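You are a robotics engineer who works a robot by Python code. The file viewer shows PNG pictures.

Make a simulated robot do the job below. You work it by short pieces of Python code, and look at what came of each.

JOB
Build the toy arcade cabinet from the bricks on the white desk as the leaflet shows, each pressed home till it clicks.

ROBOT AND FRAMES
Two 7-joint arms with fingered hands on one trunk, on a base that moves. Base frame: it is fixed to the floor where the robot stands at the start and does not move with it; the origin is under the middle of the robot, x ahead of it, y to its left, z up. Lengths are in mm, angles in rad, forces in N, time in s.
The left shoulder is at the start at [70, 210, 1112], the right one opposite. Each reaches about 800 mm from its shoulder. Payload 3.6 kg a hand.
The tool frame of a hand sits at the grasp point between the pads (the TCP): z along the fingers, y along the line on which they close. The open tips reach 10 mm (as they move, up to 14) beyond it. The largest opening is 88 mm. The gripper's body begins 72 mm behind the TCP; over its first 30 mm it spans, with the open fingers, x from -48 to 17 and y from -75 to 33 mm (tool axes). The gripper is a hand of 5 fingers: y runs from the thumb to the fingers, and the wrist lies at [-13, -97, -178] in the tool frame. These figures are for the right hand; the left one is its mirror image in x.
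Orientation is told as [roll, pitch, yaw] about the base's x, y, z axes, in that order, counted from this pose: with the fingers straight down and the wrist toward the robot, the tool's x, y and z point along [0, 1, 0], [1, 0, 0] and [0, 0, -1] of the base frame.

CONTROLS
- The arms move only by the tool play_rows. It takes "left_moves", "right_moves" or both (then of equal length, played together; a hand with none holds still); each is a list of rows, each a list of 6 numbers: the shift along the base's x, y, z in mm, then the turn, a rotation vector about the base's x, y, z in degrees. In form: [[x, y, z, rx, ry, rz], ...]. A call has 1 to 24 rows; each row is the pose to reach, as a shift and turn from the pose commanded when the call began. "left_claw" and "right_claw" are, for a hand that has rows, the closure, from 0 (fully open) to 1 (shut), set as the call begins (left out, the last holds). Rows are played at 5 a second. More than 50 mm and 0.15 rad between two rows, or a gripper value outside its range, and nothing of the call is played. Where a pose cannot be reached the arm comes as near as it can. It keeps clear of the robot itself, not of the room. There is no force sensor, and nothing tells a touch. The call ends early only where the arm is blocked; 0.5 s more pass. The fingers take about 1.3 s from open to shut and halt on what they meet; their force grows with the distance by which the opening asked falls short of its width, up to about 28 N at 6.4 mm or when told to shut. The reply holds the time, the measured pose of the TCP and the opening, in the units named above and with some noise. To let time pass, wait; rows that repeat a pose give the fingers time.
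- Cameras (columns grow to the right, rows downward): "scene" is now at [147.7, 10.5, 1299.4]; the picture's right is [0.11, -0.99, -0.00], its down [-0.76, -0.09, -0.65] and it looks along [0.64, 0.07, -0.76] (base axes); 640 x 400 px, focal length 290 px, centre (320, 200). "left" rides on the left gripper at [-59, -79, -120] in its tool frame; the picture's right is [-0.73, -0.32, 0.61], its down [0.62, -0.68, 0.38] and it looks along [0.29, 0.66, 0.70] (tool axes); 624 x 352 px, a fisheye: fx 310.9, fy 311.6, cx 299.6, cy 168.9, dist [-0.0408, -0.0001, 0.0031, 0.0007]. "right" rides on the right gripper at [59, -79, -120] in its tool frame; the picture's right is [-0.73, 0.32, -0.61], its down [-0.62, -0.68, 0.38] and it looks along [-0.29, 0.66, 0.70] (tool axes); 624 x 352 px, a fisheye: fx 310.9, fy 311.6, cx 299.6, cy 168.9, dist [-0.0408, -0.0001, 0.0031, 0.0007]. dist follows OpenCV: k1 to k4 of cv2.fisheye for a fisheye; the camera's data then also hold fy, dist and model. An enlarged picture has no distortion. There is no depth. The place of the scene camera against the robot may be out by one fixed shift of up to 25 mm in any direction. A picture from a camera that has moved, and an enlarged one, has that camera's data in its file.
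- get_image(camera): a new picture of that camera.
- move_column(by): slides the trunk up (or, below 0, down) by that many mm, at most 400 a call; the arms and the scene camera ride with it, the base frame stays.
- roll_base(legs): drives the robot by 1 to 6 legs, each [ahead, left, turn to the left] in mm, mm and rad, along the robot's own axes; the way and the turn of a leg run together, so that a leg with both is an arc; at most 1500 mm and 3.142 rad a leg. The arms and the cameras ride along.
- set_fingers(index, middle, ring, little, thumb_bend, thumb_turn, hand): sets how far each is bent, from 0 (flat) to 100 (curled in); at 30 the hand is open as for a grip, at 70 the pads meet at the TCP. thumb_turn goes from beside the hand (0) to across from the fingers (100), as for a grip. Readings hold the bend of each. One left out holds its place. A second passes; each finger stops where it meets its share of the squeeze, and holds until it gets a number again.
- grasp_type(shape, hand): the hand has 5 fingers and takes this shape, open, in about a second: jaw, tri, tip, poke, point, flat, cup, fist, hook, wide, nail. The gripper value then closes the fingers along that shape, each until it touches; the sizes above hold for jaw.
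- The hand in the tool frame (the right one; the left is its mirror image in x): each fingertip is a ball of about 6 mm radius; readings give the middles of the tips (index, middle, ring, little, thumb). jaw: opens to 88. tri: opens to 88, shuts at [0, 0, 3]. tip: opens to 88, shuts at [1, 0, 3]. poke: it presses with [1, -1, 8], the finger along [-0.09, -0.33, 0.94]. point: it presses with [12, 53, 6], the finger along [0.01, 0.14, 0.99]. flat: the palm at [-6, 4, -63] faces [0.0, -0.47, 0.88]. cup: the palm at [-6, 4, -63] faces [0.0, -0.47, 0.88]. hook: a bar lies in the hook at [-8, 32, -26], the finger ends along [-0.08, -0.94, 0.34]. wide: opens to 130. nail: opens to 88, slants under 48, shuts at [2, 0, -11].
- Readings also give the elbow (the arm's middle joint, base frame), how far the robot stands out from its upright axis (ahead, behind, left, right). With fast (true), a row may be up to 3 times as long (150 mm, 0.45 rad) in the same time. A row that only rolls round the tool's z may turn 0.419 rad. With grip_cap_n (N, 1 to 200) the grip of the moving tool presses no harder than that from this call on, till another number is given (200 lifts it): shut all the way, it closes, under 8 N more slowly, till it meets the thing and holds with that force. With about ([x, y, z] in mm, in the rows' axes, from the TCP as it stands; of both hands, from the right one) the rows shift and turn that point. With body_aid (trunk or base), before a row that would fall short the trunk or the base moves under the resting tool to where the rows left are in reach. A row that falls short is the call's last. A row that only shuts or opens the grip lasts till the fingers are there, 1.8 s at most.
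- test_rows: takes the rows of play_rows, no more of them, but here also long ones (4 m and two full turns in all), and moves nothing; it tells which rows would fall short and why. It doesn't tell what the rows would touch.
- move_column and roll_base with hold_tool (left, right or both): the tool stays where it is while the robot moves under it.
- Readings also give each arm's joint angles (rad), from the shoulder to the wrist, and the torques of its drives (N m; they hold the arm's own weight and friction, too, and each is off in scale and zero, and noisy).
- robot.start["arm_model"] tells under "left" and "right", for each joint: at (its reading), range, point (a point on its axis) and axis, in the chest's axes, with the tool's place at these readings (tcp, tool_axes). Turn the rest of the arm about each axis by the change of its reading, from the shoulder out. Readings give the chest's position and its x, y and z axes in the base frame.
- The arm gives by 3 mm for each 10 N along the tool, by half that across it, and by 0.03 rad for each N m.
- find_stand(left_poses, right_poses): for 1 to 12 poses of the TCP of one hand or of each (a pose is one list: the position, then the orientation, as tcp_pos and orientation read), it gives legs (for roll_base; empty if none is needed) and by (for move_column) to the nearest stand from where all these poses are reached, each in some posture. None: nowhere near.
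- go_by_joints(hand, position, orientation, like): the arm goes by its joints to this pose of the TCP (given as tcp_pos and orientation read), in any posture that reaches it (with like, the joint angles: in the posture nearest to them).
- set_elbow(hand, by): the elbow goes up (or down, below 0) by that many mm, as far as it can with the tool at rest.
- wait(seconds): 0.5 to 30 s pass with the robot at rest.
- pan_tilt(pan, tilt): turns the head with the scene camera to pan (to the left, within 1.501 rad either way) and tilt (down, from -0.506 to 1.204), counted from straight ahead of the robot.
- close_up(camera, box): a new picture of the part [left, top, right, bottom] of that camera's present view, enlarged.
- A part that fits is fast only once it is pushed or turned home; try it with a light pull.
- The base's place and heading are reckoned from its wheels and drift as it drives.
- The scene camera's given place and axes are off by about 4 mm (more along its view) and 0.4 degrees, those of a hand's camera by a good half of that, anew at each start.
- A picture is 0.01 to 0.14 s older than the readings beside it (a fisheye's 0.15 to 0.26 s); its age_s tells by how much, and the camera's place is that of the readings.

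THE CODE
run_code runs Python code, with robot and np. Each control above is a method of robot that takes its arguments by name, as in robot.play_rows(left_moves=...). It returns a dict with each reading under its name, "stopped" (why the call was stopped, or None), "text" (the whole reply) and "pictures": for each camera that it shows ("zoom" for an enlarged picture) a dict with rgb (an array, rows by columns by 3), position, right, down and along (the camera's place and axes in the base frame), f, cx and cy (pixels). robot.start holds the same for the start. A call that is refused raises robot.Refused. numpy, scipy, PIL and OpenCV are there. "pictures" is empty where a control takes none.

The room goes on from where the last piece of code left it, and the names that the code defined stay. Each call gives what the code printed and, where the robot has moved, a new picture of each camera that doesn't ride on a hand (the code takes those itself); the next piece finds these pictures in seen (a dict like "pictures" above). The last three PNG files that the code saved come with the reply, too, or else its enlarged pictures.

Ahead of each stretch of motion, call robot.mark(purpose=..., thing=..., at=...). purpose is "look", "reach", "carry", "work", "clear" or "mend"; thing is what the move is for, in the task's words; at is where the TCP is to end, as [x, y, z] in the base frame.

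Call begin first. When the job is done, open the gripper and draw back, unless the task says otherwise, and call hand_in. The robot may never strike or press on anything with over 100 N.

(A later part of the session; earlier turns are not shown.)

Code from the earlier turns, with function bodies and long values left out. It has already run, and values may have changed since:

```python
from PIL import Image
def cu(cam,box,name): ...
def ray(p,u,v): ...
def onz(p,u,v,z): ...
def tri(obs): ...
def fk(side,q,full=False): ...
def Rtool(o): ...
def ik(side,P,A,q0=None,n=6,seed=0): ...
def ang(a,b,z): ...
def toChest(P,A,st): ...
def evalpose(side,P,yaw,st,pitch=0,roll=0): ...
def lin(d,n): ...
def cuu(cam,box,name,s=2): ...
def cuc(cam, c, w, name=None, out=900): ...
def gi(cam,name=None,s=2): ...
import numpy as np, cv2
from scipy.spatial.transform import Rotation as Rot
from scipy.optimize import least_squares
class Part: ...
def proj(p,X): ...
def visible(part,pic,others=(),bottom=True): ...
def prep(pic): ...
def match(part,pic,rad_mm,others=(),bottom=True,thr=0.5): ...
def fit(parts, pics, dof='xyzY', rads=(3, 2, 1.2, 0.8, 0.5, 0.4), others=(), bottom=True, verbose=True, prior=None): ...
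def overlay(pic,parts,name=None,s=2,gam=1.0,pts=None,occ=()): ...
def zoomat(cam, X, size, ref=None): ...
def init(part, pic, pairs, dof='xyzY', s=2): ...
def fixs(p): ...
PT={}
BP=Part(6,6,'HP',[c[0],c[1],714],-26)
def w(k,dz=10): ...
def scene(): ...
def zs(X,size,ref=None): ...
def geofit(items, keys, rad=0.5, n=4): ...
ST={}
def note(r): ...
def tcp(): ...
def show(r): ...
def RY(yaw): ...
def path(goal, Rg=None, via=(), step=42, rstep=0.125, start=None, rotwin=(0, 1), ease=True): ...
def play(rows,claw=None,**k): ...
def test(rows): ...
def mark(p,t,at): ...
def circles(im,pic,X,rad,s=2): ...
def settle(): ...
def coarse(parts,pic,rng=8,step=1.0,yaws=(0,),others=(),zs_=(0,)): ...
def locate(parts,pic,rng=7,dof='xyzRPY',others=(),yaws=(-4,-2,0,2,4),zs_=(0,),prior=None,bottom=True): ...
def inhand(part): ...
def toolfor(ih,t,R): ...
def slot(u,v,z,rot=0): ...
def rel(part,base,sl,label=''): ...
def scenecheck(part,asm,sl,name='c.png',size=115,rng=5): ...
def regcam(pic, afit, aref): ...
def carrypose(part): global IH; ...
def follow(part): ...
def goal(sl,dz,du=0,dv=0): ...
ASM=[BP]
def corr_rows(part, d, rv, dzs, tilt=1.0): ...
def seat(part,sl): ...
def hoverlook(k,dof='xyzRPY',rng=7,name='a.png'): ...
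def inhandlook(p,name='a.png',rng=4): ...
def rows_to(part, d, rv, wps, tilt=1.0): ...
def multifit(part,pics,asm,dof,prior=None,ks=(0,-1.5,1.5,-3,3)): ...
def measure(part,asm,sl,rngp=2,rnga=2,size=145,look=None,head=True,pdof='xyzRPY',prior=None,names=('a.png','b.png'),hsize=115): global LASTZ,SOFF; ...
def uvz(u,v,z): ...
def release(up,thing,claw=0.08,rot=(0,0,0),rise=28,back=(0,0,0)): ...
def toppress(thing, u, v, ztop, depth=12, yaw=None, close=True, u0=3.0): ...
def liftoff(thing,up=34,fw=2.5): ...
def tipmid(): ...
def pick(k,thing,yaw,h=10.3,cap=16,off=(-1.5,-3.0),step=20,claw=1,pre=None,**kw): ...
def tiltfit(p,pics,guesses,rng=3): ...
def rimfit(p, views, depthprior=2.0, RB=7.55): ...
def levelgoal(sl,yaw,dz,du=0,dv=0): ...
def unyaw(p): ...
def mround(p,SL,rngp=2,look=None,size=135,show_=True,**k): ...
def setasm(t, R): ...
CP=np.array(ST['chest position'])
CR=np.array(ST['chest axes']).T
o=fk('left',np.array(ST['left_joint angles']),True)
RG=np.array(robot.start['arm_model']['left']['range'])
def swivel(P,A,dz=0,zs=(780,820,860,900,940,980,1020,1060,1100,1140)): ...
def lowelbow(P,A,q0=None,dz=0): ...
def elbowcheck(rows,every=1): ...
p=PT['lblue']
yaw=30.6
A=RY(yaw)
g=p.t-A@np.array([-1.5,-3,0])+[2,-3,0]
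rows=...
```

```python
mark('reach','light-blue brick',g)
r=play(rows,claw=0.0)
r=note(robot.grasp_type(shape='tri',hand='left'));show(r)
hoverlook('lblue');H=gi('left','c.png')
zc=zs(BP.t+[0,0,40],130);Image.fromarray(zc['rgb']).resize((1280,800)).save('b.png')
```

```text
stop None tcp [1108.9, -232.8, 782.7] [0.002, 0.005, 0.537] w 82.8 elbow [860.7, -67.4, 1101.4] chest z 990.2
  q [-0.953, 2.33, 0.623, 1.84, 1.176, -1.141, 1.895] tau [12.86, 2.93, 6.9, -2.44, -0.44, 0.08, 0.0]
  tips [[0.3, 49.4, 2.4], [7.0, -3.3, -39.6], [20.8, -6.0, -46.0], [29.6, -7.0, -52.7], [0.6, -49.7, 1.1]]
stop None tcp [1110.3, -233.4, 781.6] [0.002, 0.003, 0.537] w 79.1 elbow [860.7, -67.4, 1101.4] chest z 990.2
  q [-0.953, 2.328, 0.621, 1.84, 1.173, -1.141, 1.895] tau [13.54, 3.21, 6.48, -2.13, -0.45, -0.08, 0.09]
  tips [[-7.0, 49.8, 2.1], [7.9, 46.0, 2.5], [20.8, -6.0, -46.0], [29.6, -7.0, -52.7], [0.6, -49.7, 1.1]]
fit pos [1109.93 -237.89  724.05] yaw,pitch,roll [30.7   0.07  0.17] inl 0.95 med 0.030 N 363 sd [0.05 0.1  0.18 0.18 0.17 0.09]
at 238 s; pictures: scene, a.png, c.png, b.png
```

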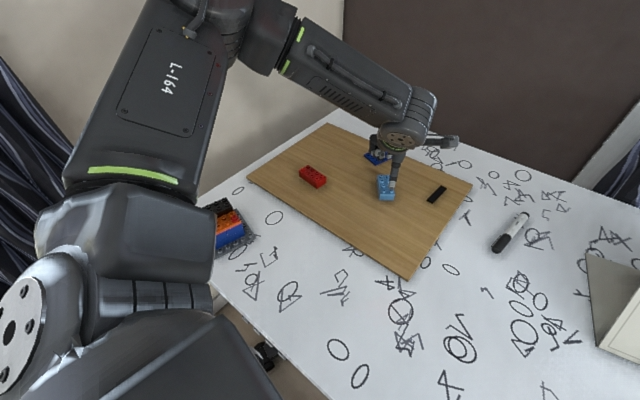

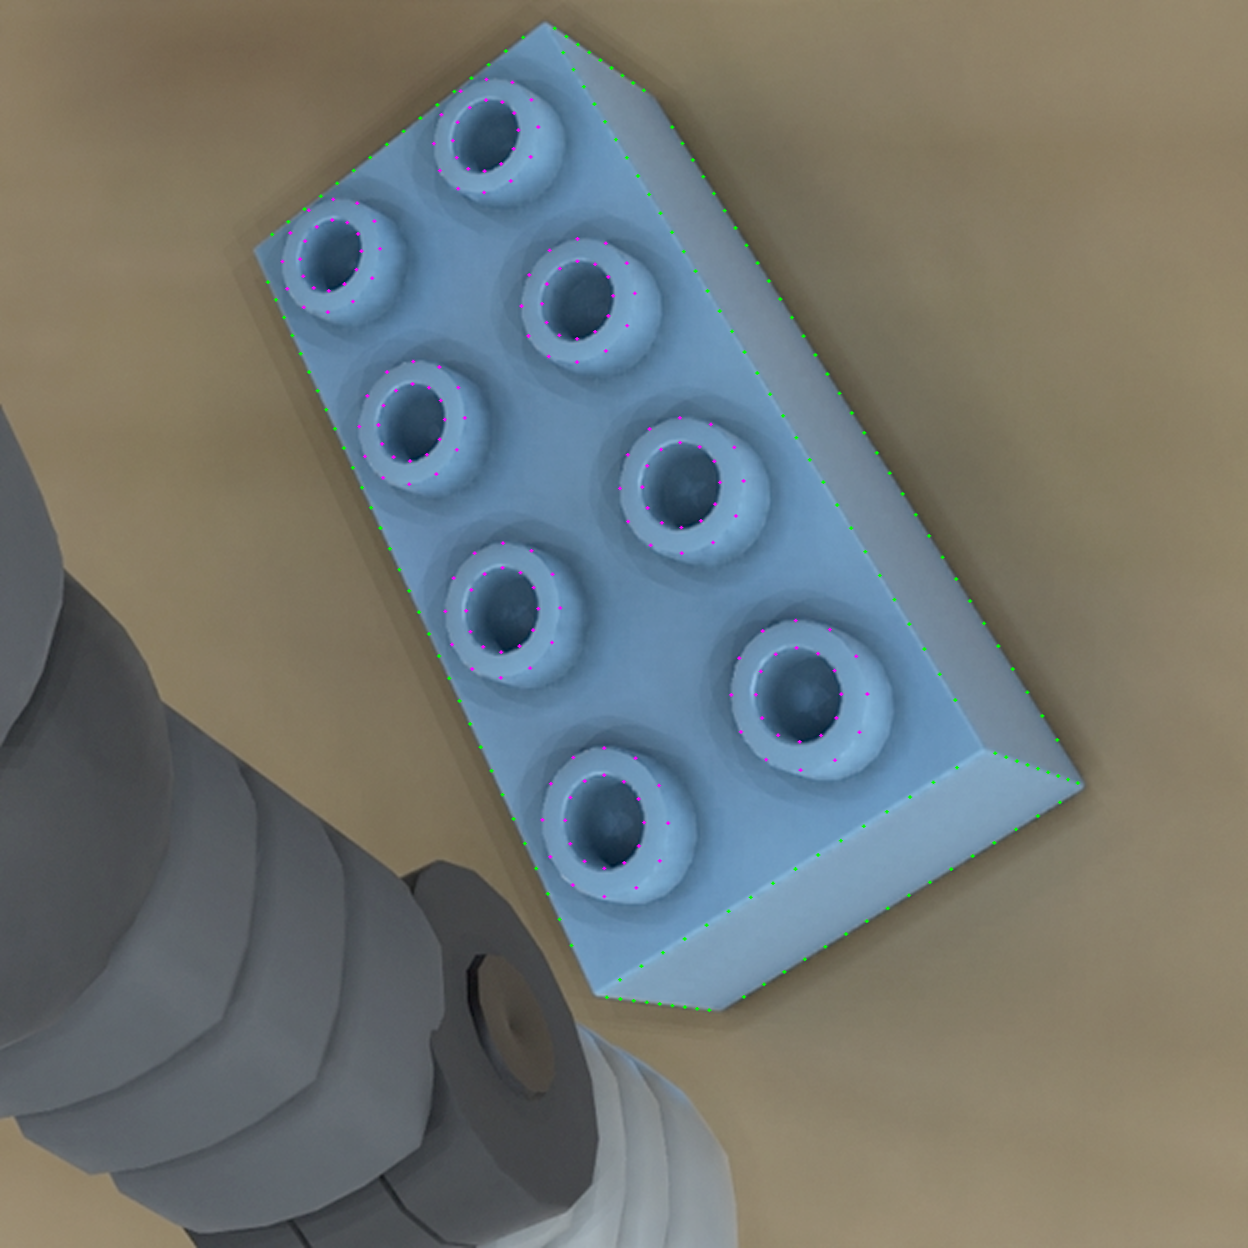

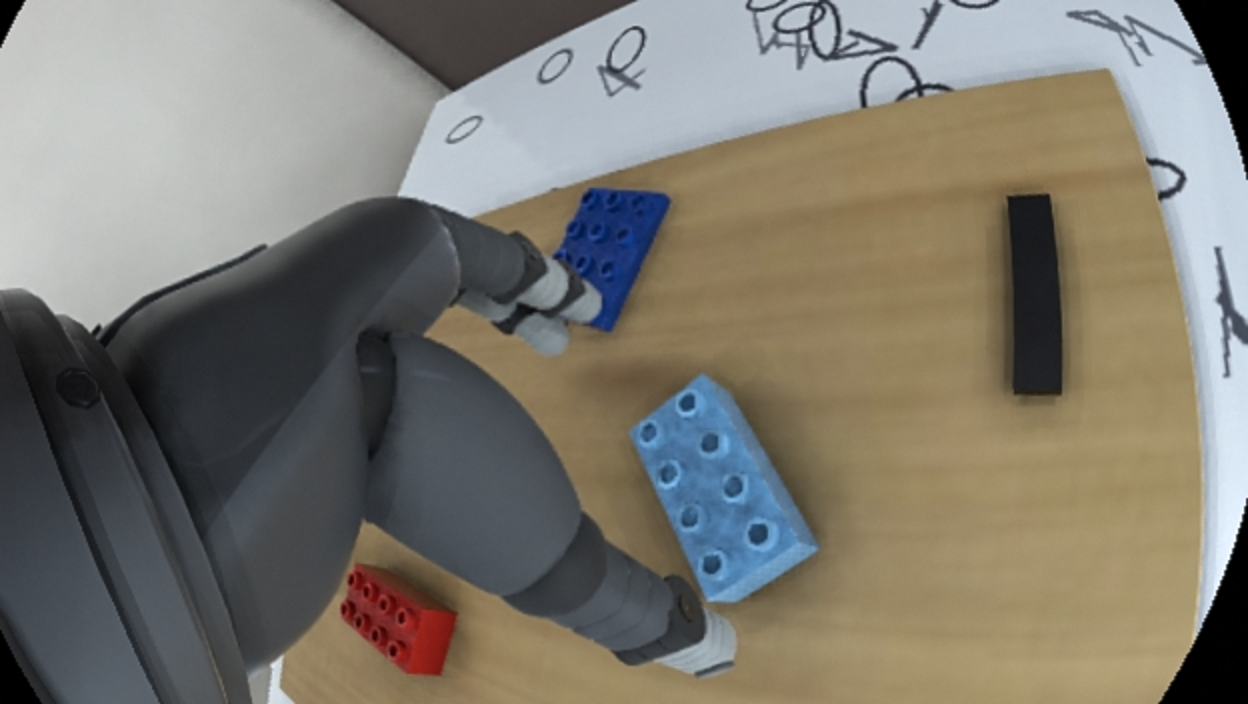

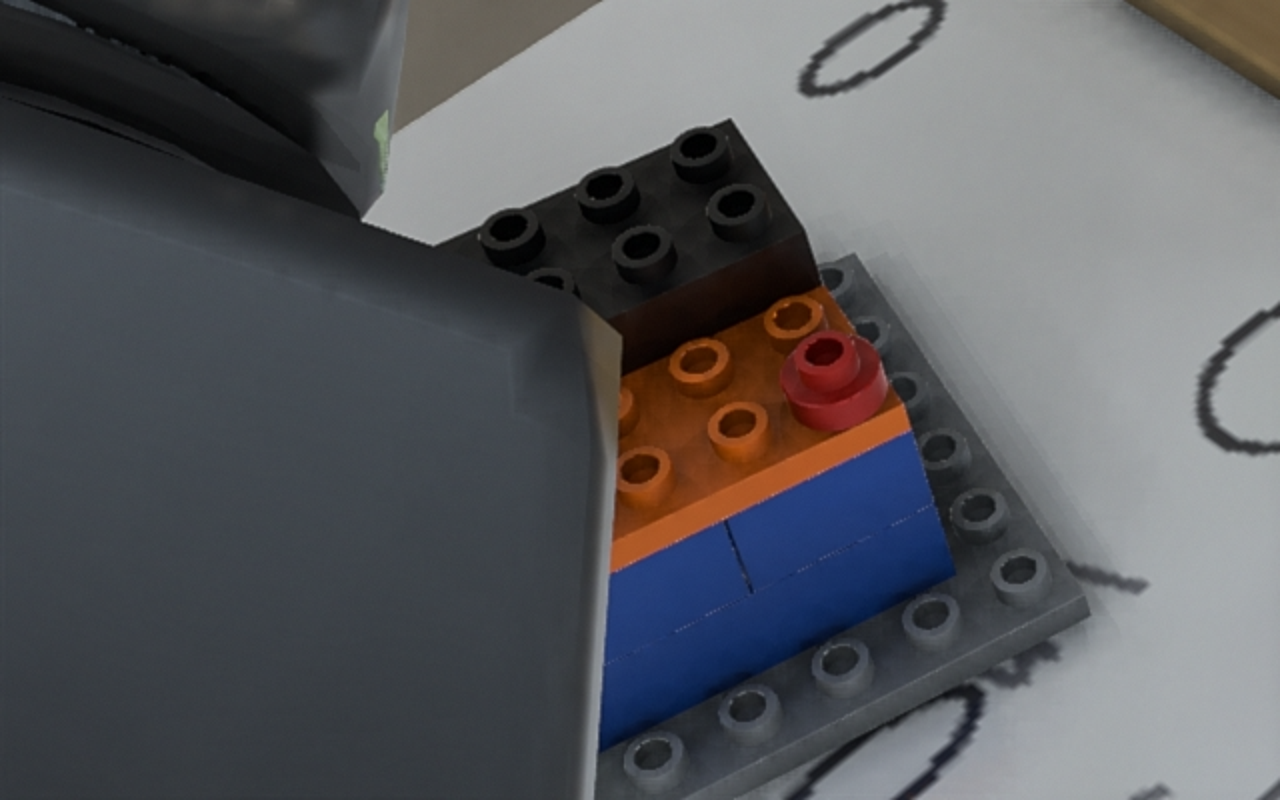

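```python
r=pick('lblue','light-blue brick',30.7,h=10.5,off=(-2.3,-2.0),pre=0.04)
```

```text
every row is in reach
left fingertips at the last pose, as now bent (base frame): [[1156.0, -215.0, 733.0], [1148.0, -203.0, 732.0], [1093.0, -219.0, 781.0], [1087.0, -212.0, 787.0], [1066.0, -260.0, 734.0]]
stop None tcp [1109.3, -235.0, 735.4] [-0.003, -0.002, 0.536] w 84.9 elbow [874.6, -79.6, 1084.0] chest z 990.2
  q [-1.066, 2.358, 0.604, 1.82, 1.072, -1.086, 2.007] tau [14.15, 2.68, 6.48, -2.5, -0.35, -0.05, 0.03]
  tips [[-5.8, 47.8, 2.8], [7.1, 47.8, 3.4], [20.8, -6.0, -46.0], [29.6, -7.0, -52.7], [-0.2, -47.9, 2.3]]
stop None tcp [1108.1, -236.1, 736.5] [-0.003, -0.002, 0.536] w 58.2 elbow [875.4, -77.6, 1080.1] chest z 990.2
  q [-1.063, 2.356, 0.604, 1.822, 1.073, -1.087, 2.005] tau [13.93, 2.49, 6.02, -2.23, -0.39, -0.14, 0.01]
  tips [[-6.1, 35.4, 4.3], [7.3, 36.0, 2.8], [21.0, -6.2, -48.7], [30.7, -6.6, -54.3], [-0.2, -34.8, 1.9]]
stop None tcp [1108.1, -236.1, 736.5] [-0.003, -0.002, 0.536] w 57.3 elbow [875.4, -77.6, 1080.1] chest z 990.2
  q [-1.061, 2.356, 0.604, 1.822, 1.072, -1.087, 2.007] tau [13.74, 3.13, 6.2, -2.14, -0.4, -0.11, -0.03]
  tips [[-6.1, 35.4, 4.3], [7.3, 35.8, 2.4], [21.3, -6.2, -52.2], [29.7, -7.3, -56.4], [-0.3, -35.3, 3.2]]
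fit pos [1108.57 -239.19  724.84] yaw,pitch,roll [3.187e+01 1.000e-02 1.900e-01] inl 0.81 med 0.055 N 357 sd [0.1  0.17 0.22 0.19 0.22 0.11]
in tool [-2.9 -1.2 11.7]
at 243 s; pictures: scene, a.png
```

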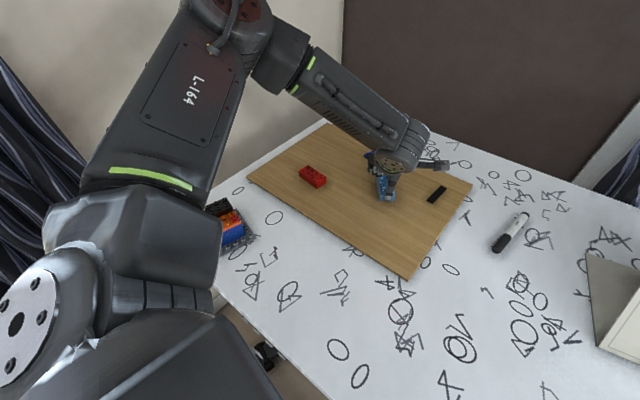

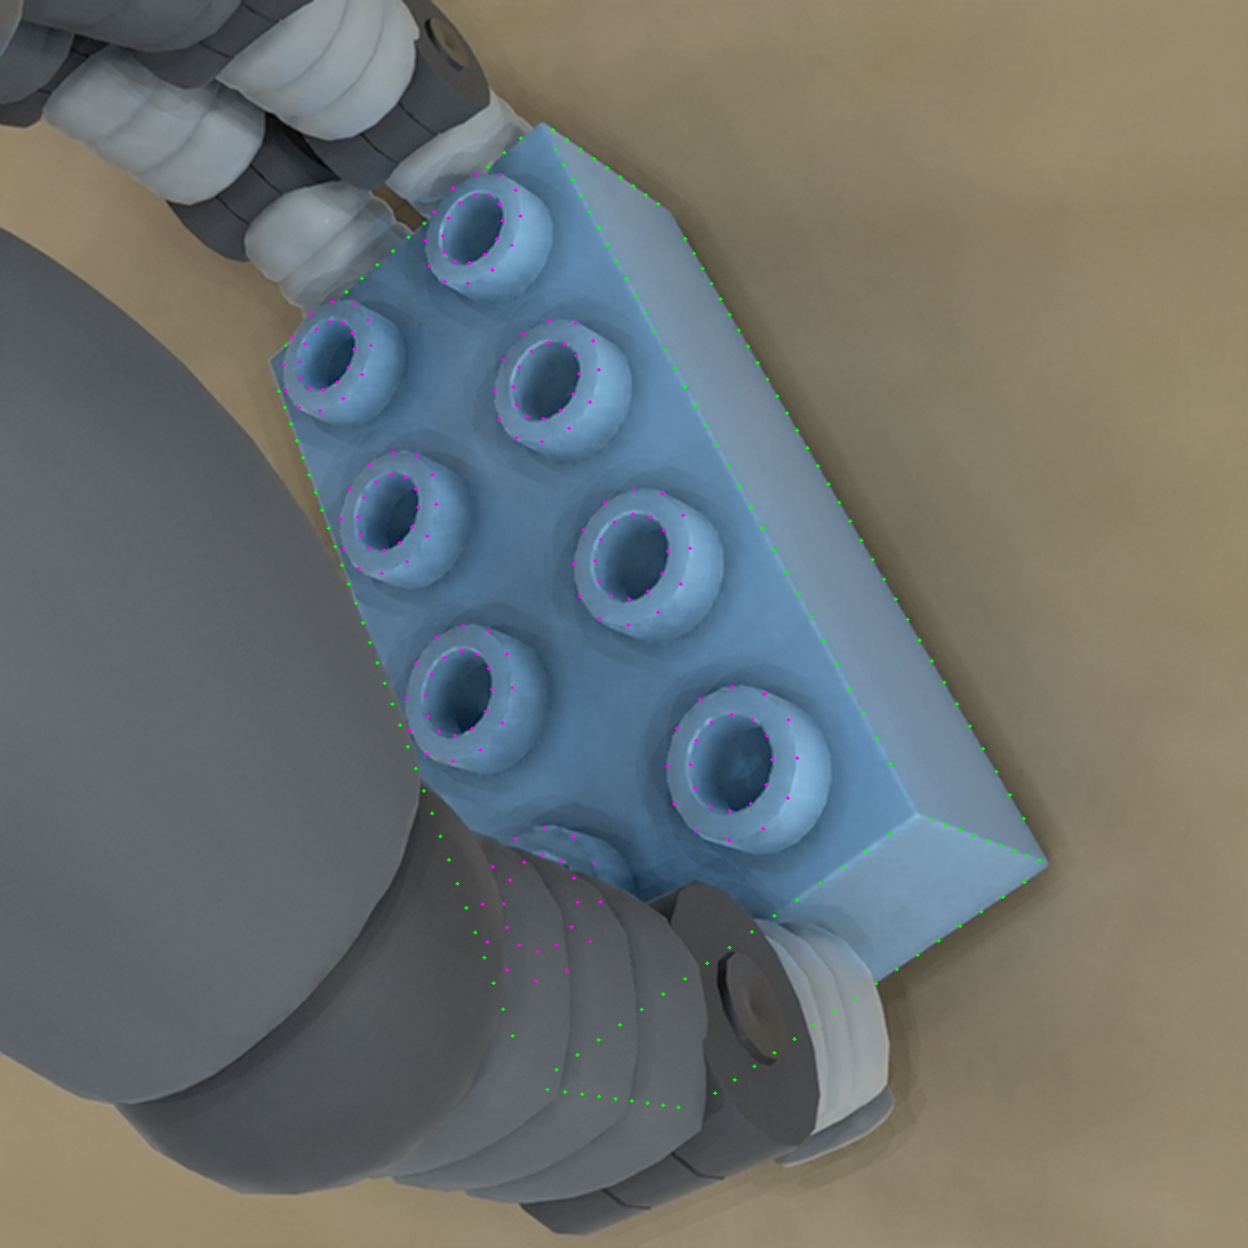

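```python
p=PT['lblue'];SL=(0,16,64.0,0)
g,A=goal(SL,13);P,_=tcp();print(g)
mark('carry','light-blue brick',goal(SL,0)[0])
rows=path(g,A,via=[P+[-4,2,28],[1055,-165,805],[950,-55,826],g+[12,-3,12]],rotwin=(0.1,0.9))
if test(rows):
    r=play(rows);settle();follow(p)
    d,rv=measure(p,ASM,SL,rngp=3,rnga=4,look=BP.t+uvz(0,-8,50))
```

```text
[831.81539895   5.52861194 804.88719413]
every row is in reach
left fingertips at the last pose, as now bent (base frame): [[863.0, -13.0, 800.0], [868.0, 0.0, 801.0], [835.0, 29.0, 856.0], [838.0, 38.0, 860.0], [801.0, 21.0, 801.0]]
stop None tcp [834.4, 6.1, 803.1] [-0.006, -0.006, -0.408] w 57.2 elbow [478.3, 30.6, 872.3] chest z 989.4
  q [-1.051, 0.627, 1.443, 2.264, 1.606, -1.372, -0.37] tau [-2.65, 5.42, 6.47, 0.69, 0.2, 0.64, -0.02]
  tips [[-6.1, 35.4, 4.3], [7.3, 35.8, 2.4], [21.5, -5.5, -53.9], [29.6, -6.0, -57.8], [-0.3, -35.3, 3.2]]
fit pos [823.1  -10.51 715.2 ] yaw,pitch,roll [-22.16  -0.17   0.17] inl 0.77 med 0.108 N 1373 sd [0.03 0.03 0.1  0.04 0.04 0.03]
head inl 0.74 [ 2.1 -1.9 -2.4]
joint pos [830.68   4.24 792.13] yaw,pitch,roll [-22.48  -0.37  -0.21] inl 0.86 med 0.067
=> off u,v,z [ 1.69  0.75 12.87] rot about u,v,z [-0.38 -0.19 -0.32]
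at 247 s; pictures: scene, b.png, a.png
```

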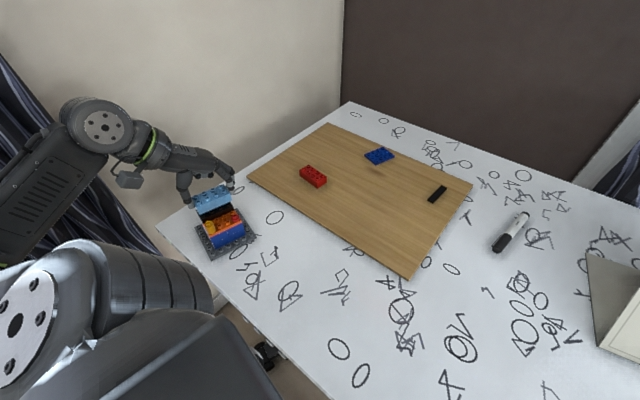

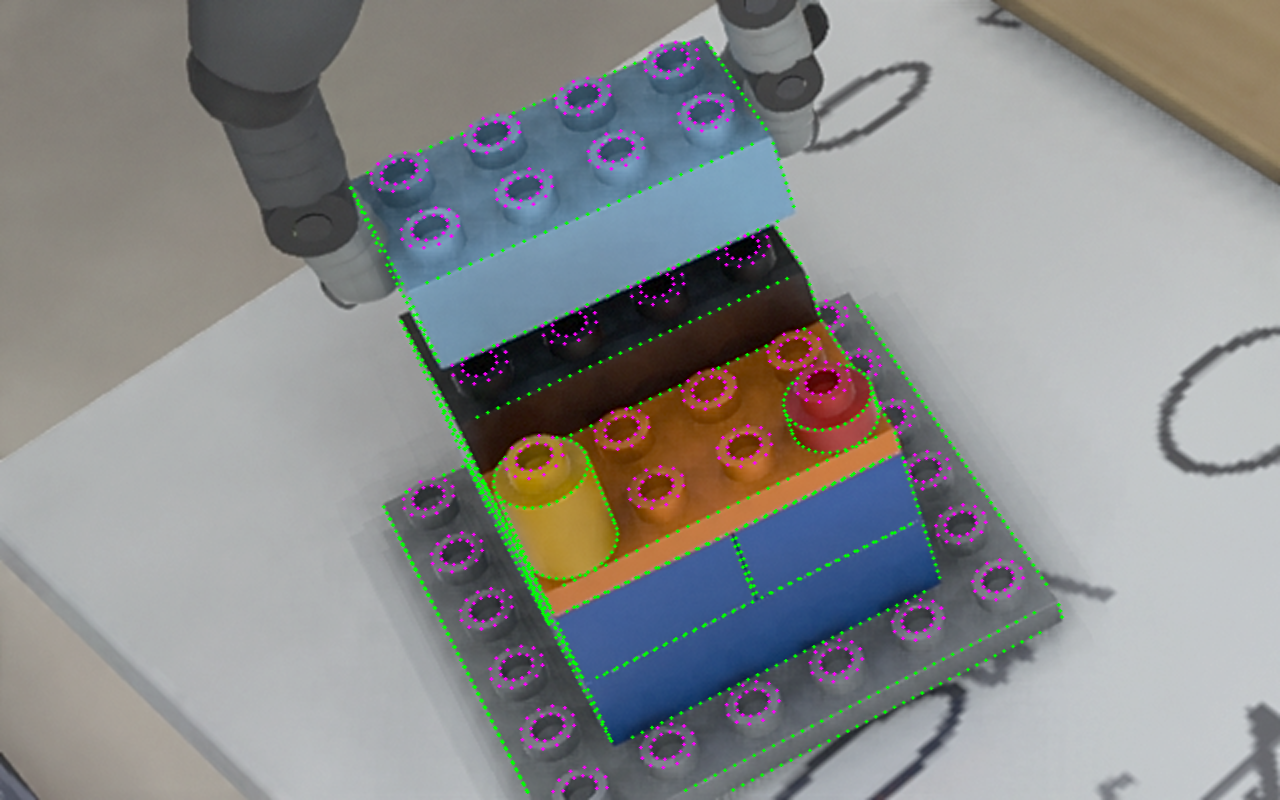

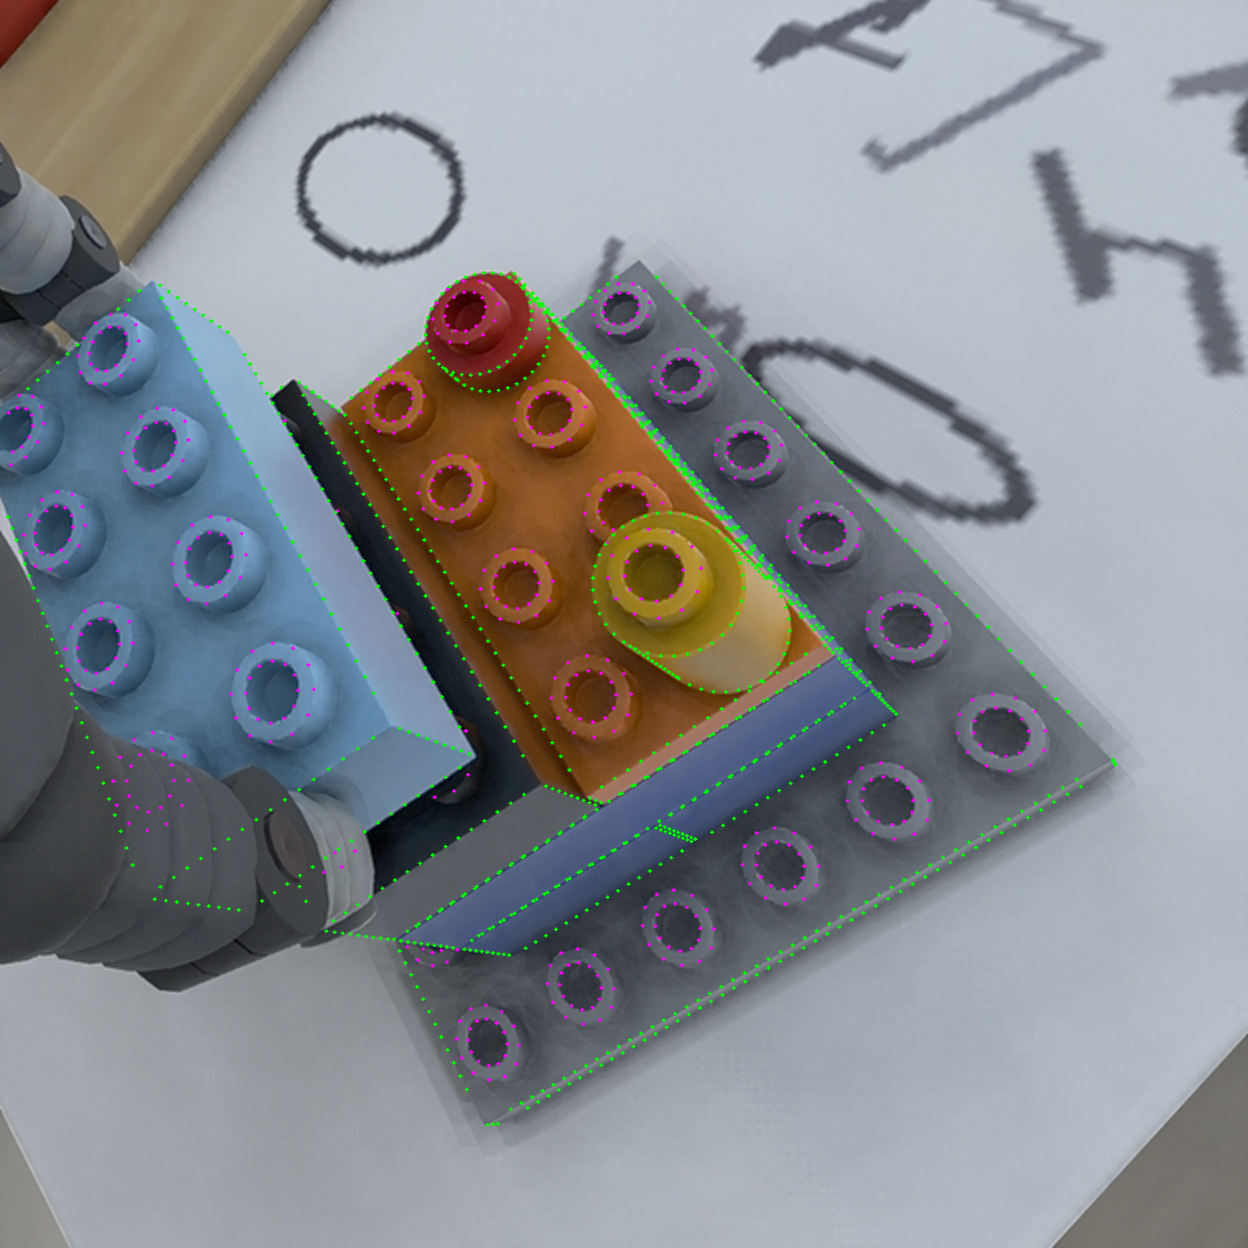

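```python
carrypose(p)
rows=rows_to(p,d,rv,[(0.1,0.05,9.3),(0,0,5.4)])
r=play(rows);settle();follow(p)
d,rv=measure(p,ASM,SL,look=BP.t+uvz(0,-8,50))
if max(abs(d[:2]))<1.2 and d[2]>4.2:
    carrypose(p);rows=rows_to(p,d,rv,[(0,0,min(4.8,d[2]-0.3)),(0,0,3),(0,0,1.2)])
    r=play(rows);settle();follow(p);p.t[2]=max(p.t[2],slot(*SL)[0][2]+3.3)
    d,rv=measure(p,ASM,SL,look=BP.t+uvz(0,-8,50))
```

```text
stop None tcp [832.4, 7.2, 795.3] [0.006, -0.004, -0.399] w 57.2 elbow [475.0, 27.7, 869.6] chest z 989.4
  q [-1.049, 0.606, 1.421, 2.274, 1.576, -1.356, -0.379] tau [-2.84, 5.34, 6.64, 0.01, 0.33, 0.52, 0.03]
  tips [[-8.0, 35.6, 3.7], [7.3, 35.8, 2.4], [21.1, -4.0, -55.4], [30.7, -5.7, -59.1], [-1.2, -35.0, 2.2]]
fit pos [823.15 -10.29 715.07] yaw,pitch,roll [-22.23  -0.11   0.14] inl 0.76 med 0.096 N 1348 sd [0.03 0.03 0.09 0.04 0.04 0.03]
head inl 0.76 [ 2.  -2.1 -2.3]
joint pos [828.65   4.96 783.74] yaw,pitch,roll [-22.11  -0.03   0.22] inl 0.85 med 0.072
=> off u,v,z [-0.55  0.37  4.63] rot about u,v,z [0.08 0.08 0.12]
stop None tcp [831.4, 6.9, 794.0] [0.004, -0.004, -0.401] w 57.1 elbow [475.4, 27.9, 868.7] chest z 989.5
  q [-1.049, 0.604, 1.415, 2.276, 1.573, -1.353, -0.382] tau [-3.16, 4.54, 4.77, 0.37, 0.13, 0.18, 0.03]
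  tips [[-9.2, 34.9, 4.1], [7.3, 35.8, 2.4], [21.1, -4.0, -55.4], [30.7, -5.7, -59.1], [-1.2, -35.0, 2.2]]
fit pos [823.79 -10.02 714.85] yaw,pitch,roll [-22.23  -0.07   0.2 ] inl 0.78 med 0.097 N 1346 sd [0.03 0.03 0.09 0.04 0.05 0.03]
head inl 0.75 [ 1.5 -2.4 -2.1]
joint pos [828.64   4.49 782.9 ] yaw,pitch,roll [-22.15  -0.12  -0.19] inl 0.87 med 0.067
=> off u,v,z [-0.91 -0.5   4.01] rot about u,v,z [-0.39 -0.04  0.08]
at 250 s; pictures: scene, b.png, a.png
```

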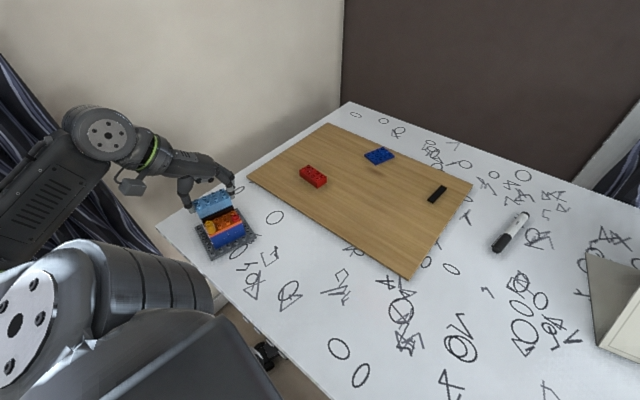

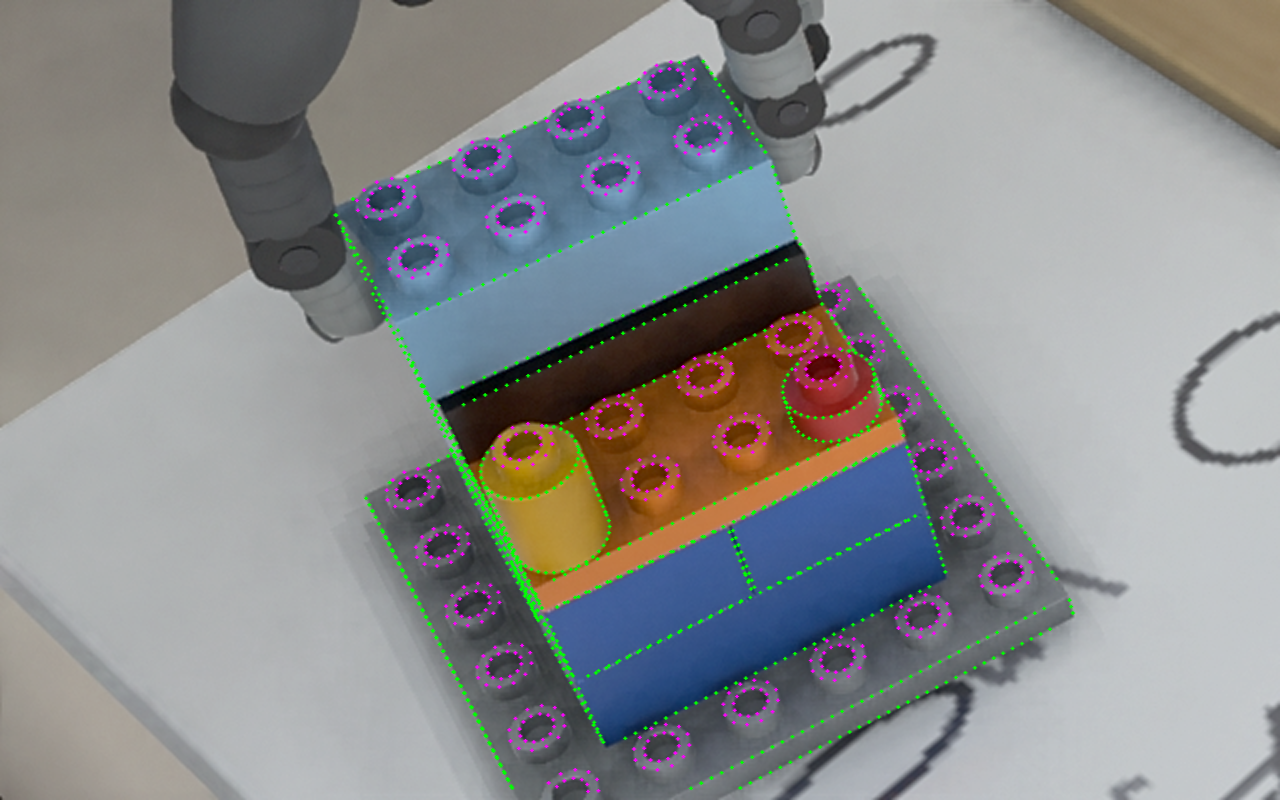

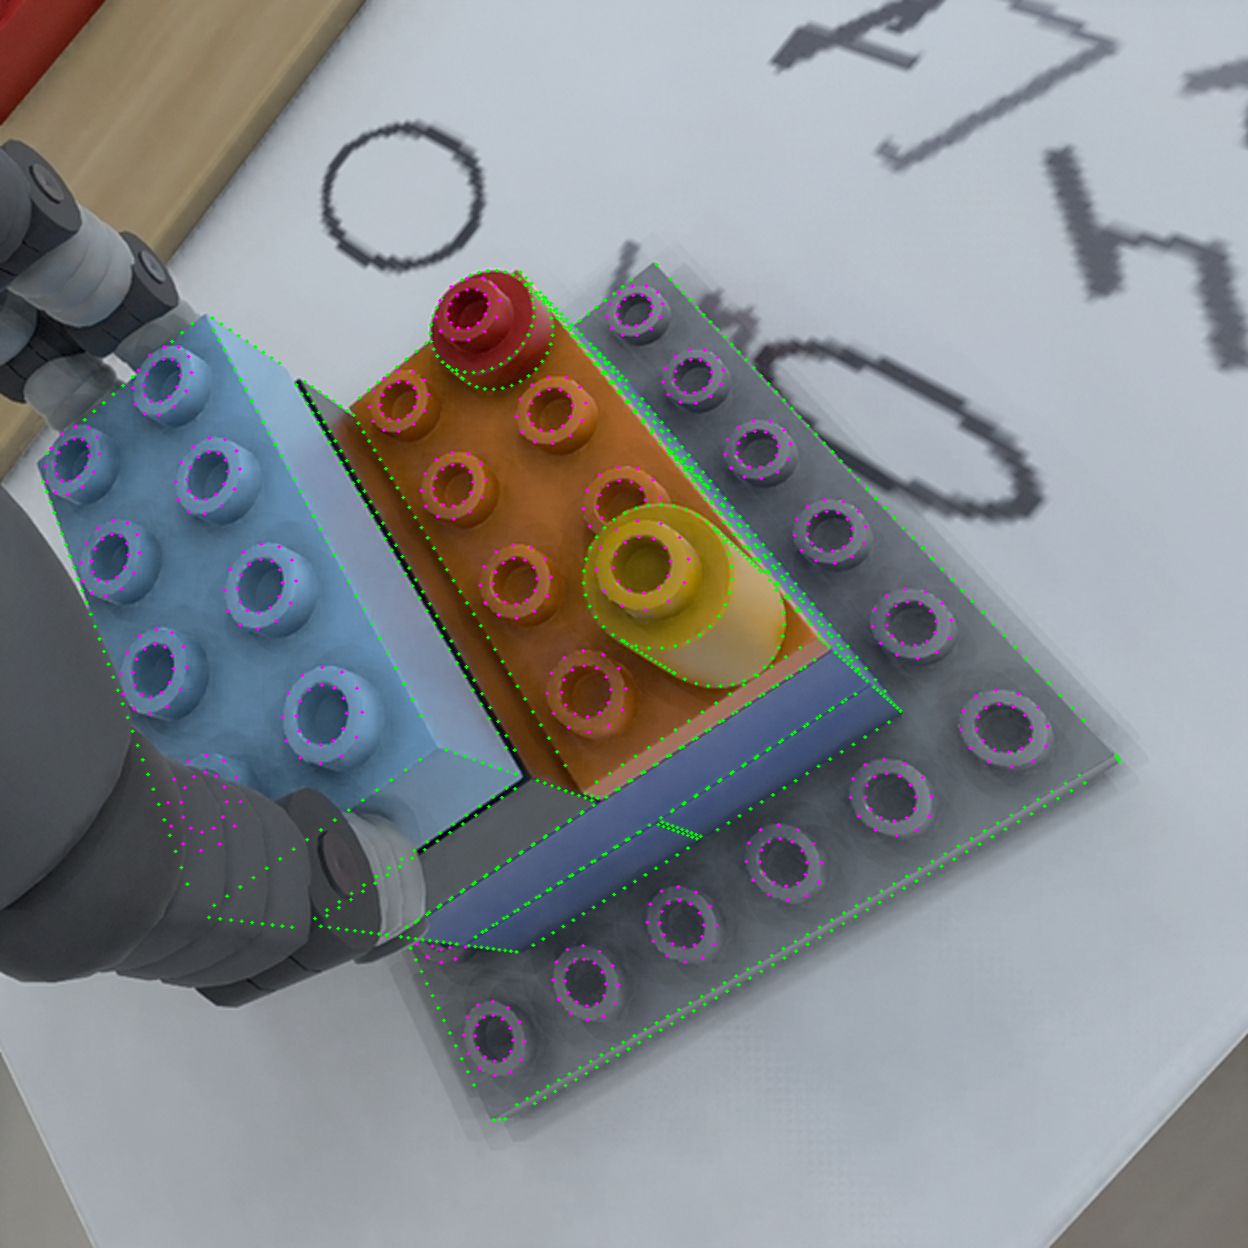

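```python
s=uvz(1.15,0.6,0)
r=play([list(s*f+[0,0,z])+[0,0,0] for f,z in ((0.2,2.0),(1,2.2),(1,1.0),(1,-0.6))]);settle();follow(p);p.t=slot(*SL)[0]+[0,0,3.5]
d,rv=measure(p,ASM,SL,look=BP.t+uvz(0,-8,50))
```

```text
stop None tcp [832.0, 6.4, 795.4] [0.003, -0.002, -0.401] w 57.1 elbow [475.5, 29.5, 865.0] chest z 989.5
  q [-1.047, 0.607, 1.412, 2.272, 1.571, -1.353, -0.38] tau [-2.55, 3.81, 4.98, -0.15, 0.03, 0.37, -0.07]
  tips [[-9.2, 34.9, 4.1], [7.3, 35.8, 2.4], [21.1, -4.0, -55.4], [30.7, -5.7, -59.1], [-1.2, -35.0, 2.2]]
fit pos [823.13 -10.01 715.32] yaw,pitch,roll [-22.03  -0.09   0.2 ] inl 0.76 med 0.098 N 1346 sd [0.03 0.03 0.09 0.04 0.04 0.03]
head inl 0.76 [ 1.8 -2.3 -2.5]
joint pos [828.84   4.5  782.79] yaw,pitch,roll [-2.204e+01  1.000e-02 -0.000e+00] inl 0.87 med 0.067
=> off u,v,z [-0.05 -0.17  3.42] rot about u,v,z [-0.2   0.09 -0.  ]
at 252 s; pictures: scene, b.png, a.png
```

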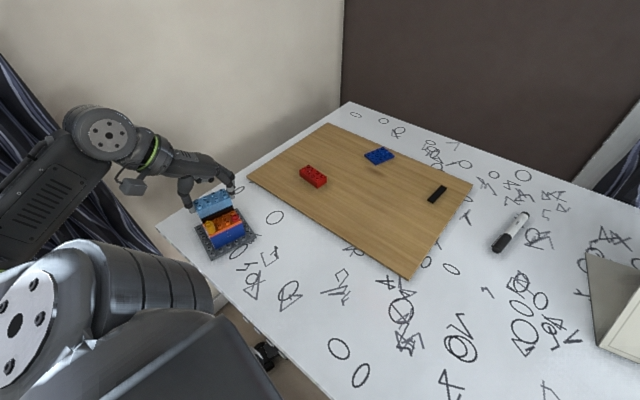

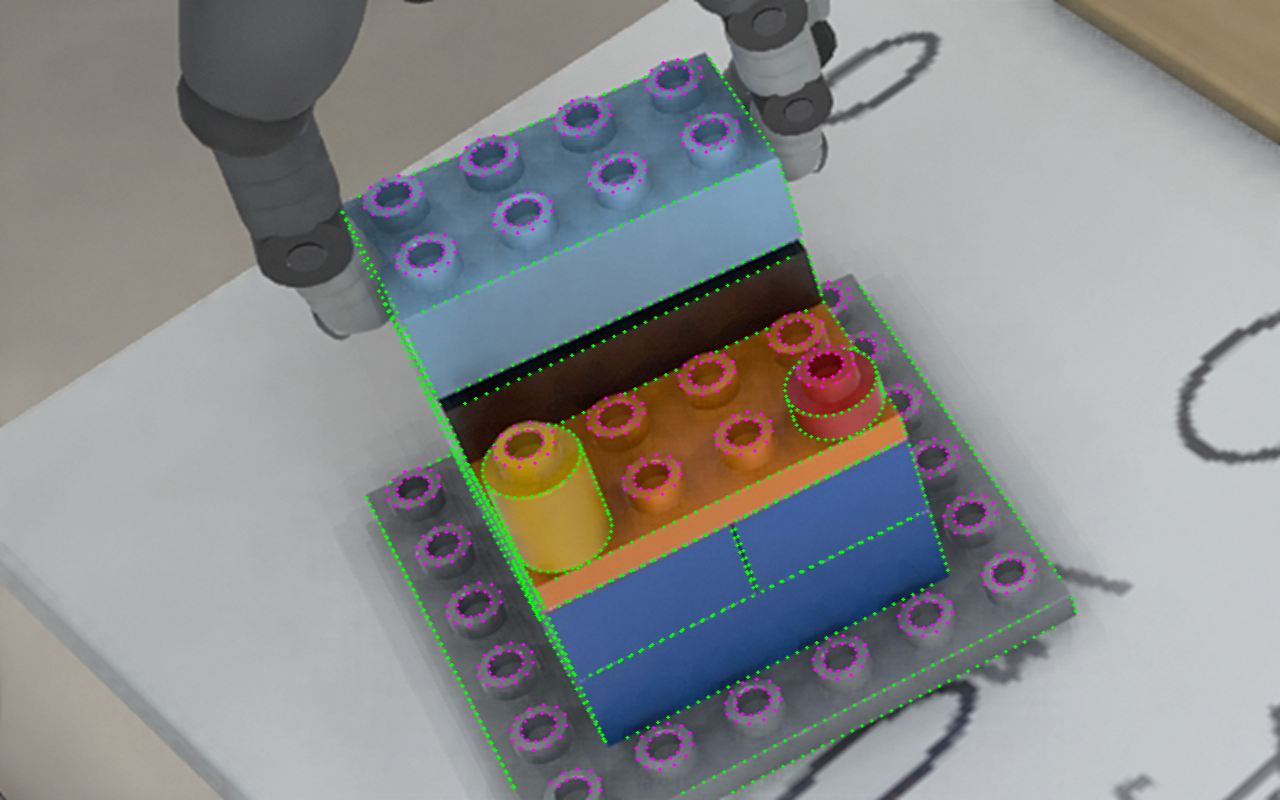

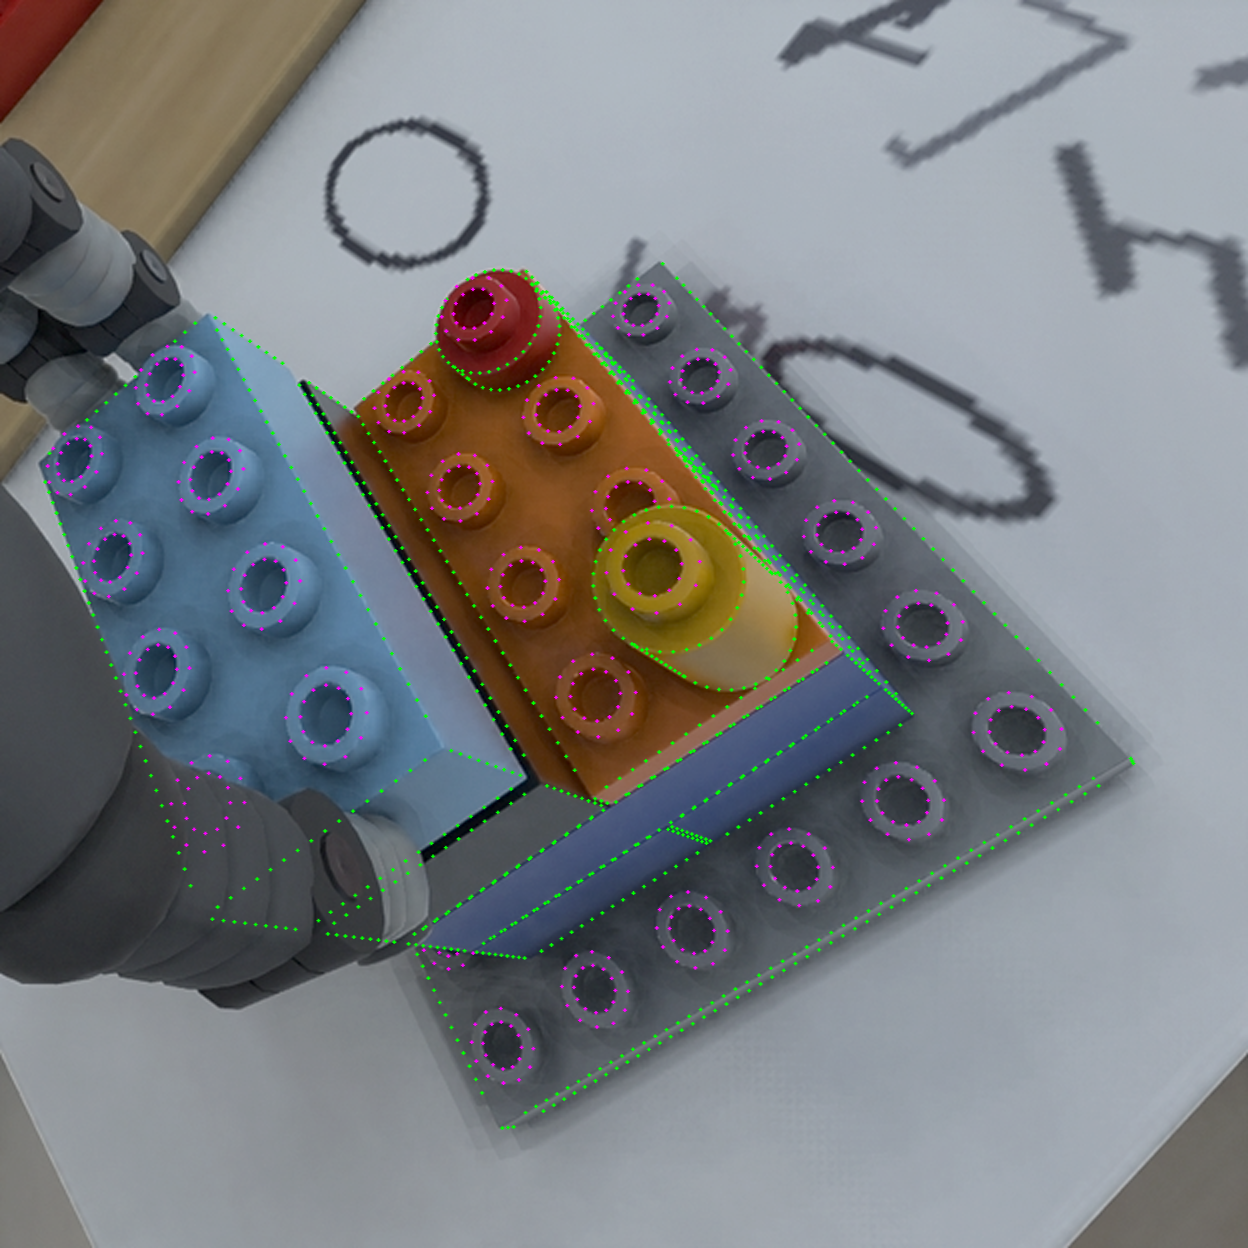

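```python
P0,_=tcp();mark('work','light-blue brick',P0-[0,0,3.4])
r=play([[0,0,z,0,0,0] for z in (-1.5,-5,-9,-13,-16.5)],claw=1,grip_cap_n=28);r=settle();show(r)
GIVE=tcp()[0][2]-(P0[2]-2.2-16.5);print('give',GIVE)
p.t=slot(*SL)[0]+[0,0,1];d,rv=measure(p,ASM,SL,rngp=3,look=BP.t+uvz(0,-8,50))
```

```text
stop None tcp [832.6, 5.4, 787.3] [0.009, -0.012, -0.399] w 49.3 elbow [471.4, 24.0, 864.3] chest z 989.8
  q [-1.038, 0.592, 1.381, 2.271, 1.55, -1.328, -0.398] tau [-6.48, 0.65, -2.05, -1.03, -0.74, -2.08, -0.14]
  tips [[-6.1, 34.0, 3.6], [8.4, 34.3, 1.9], [21.1, -4.0, -55.4], [30.9, -4.3, -58.2], [0.5, -35.8, 3.0]]
stop None tcp [832.6, 5.4, 786.9] [0.009, -0.012, -0.399] w 49.3 elbow [471.4, 24.0, 864.3] chest z 989.7
  q [-1.038, 0.59, 1.381, 2.271, 1.55, -1.328, -0.398] tau [-6.83, 1.23, -1.32, -0.79, -0.64, -1.98, -0.14]
  tips [[-6.1, 34.0, 3.6], [8.4, 34.3, 1.9], [21.1, -4.0, -55.4], [30.9, -4.3, -58.2], [0.5, -35.8, 3.0]]
give 10.200000000000045
fit pos [822.2   -9.72 714.75] yaw,pitch,roll [-22.08  -0.04   0.16] inl 0.78 med 0.092 N 1295 sd [0.03 0.03 0.09 0.04 0.05 0.03]
head inl 0.75 [ 2.9 -2.4 -2.1]
joint pos [828.04   4.91 778.63] yaw,pitch,roll [-22.06   0.05  -0.14] inl 0.80 med 0.069
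=> off u,v,z [-0.05 -0.07 -0.17] rot about u,v,z [-0.31  0.09  0.01]
at 254 s; pictures: scene, b.png, a.png
```

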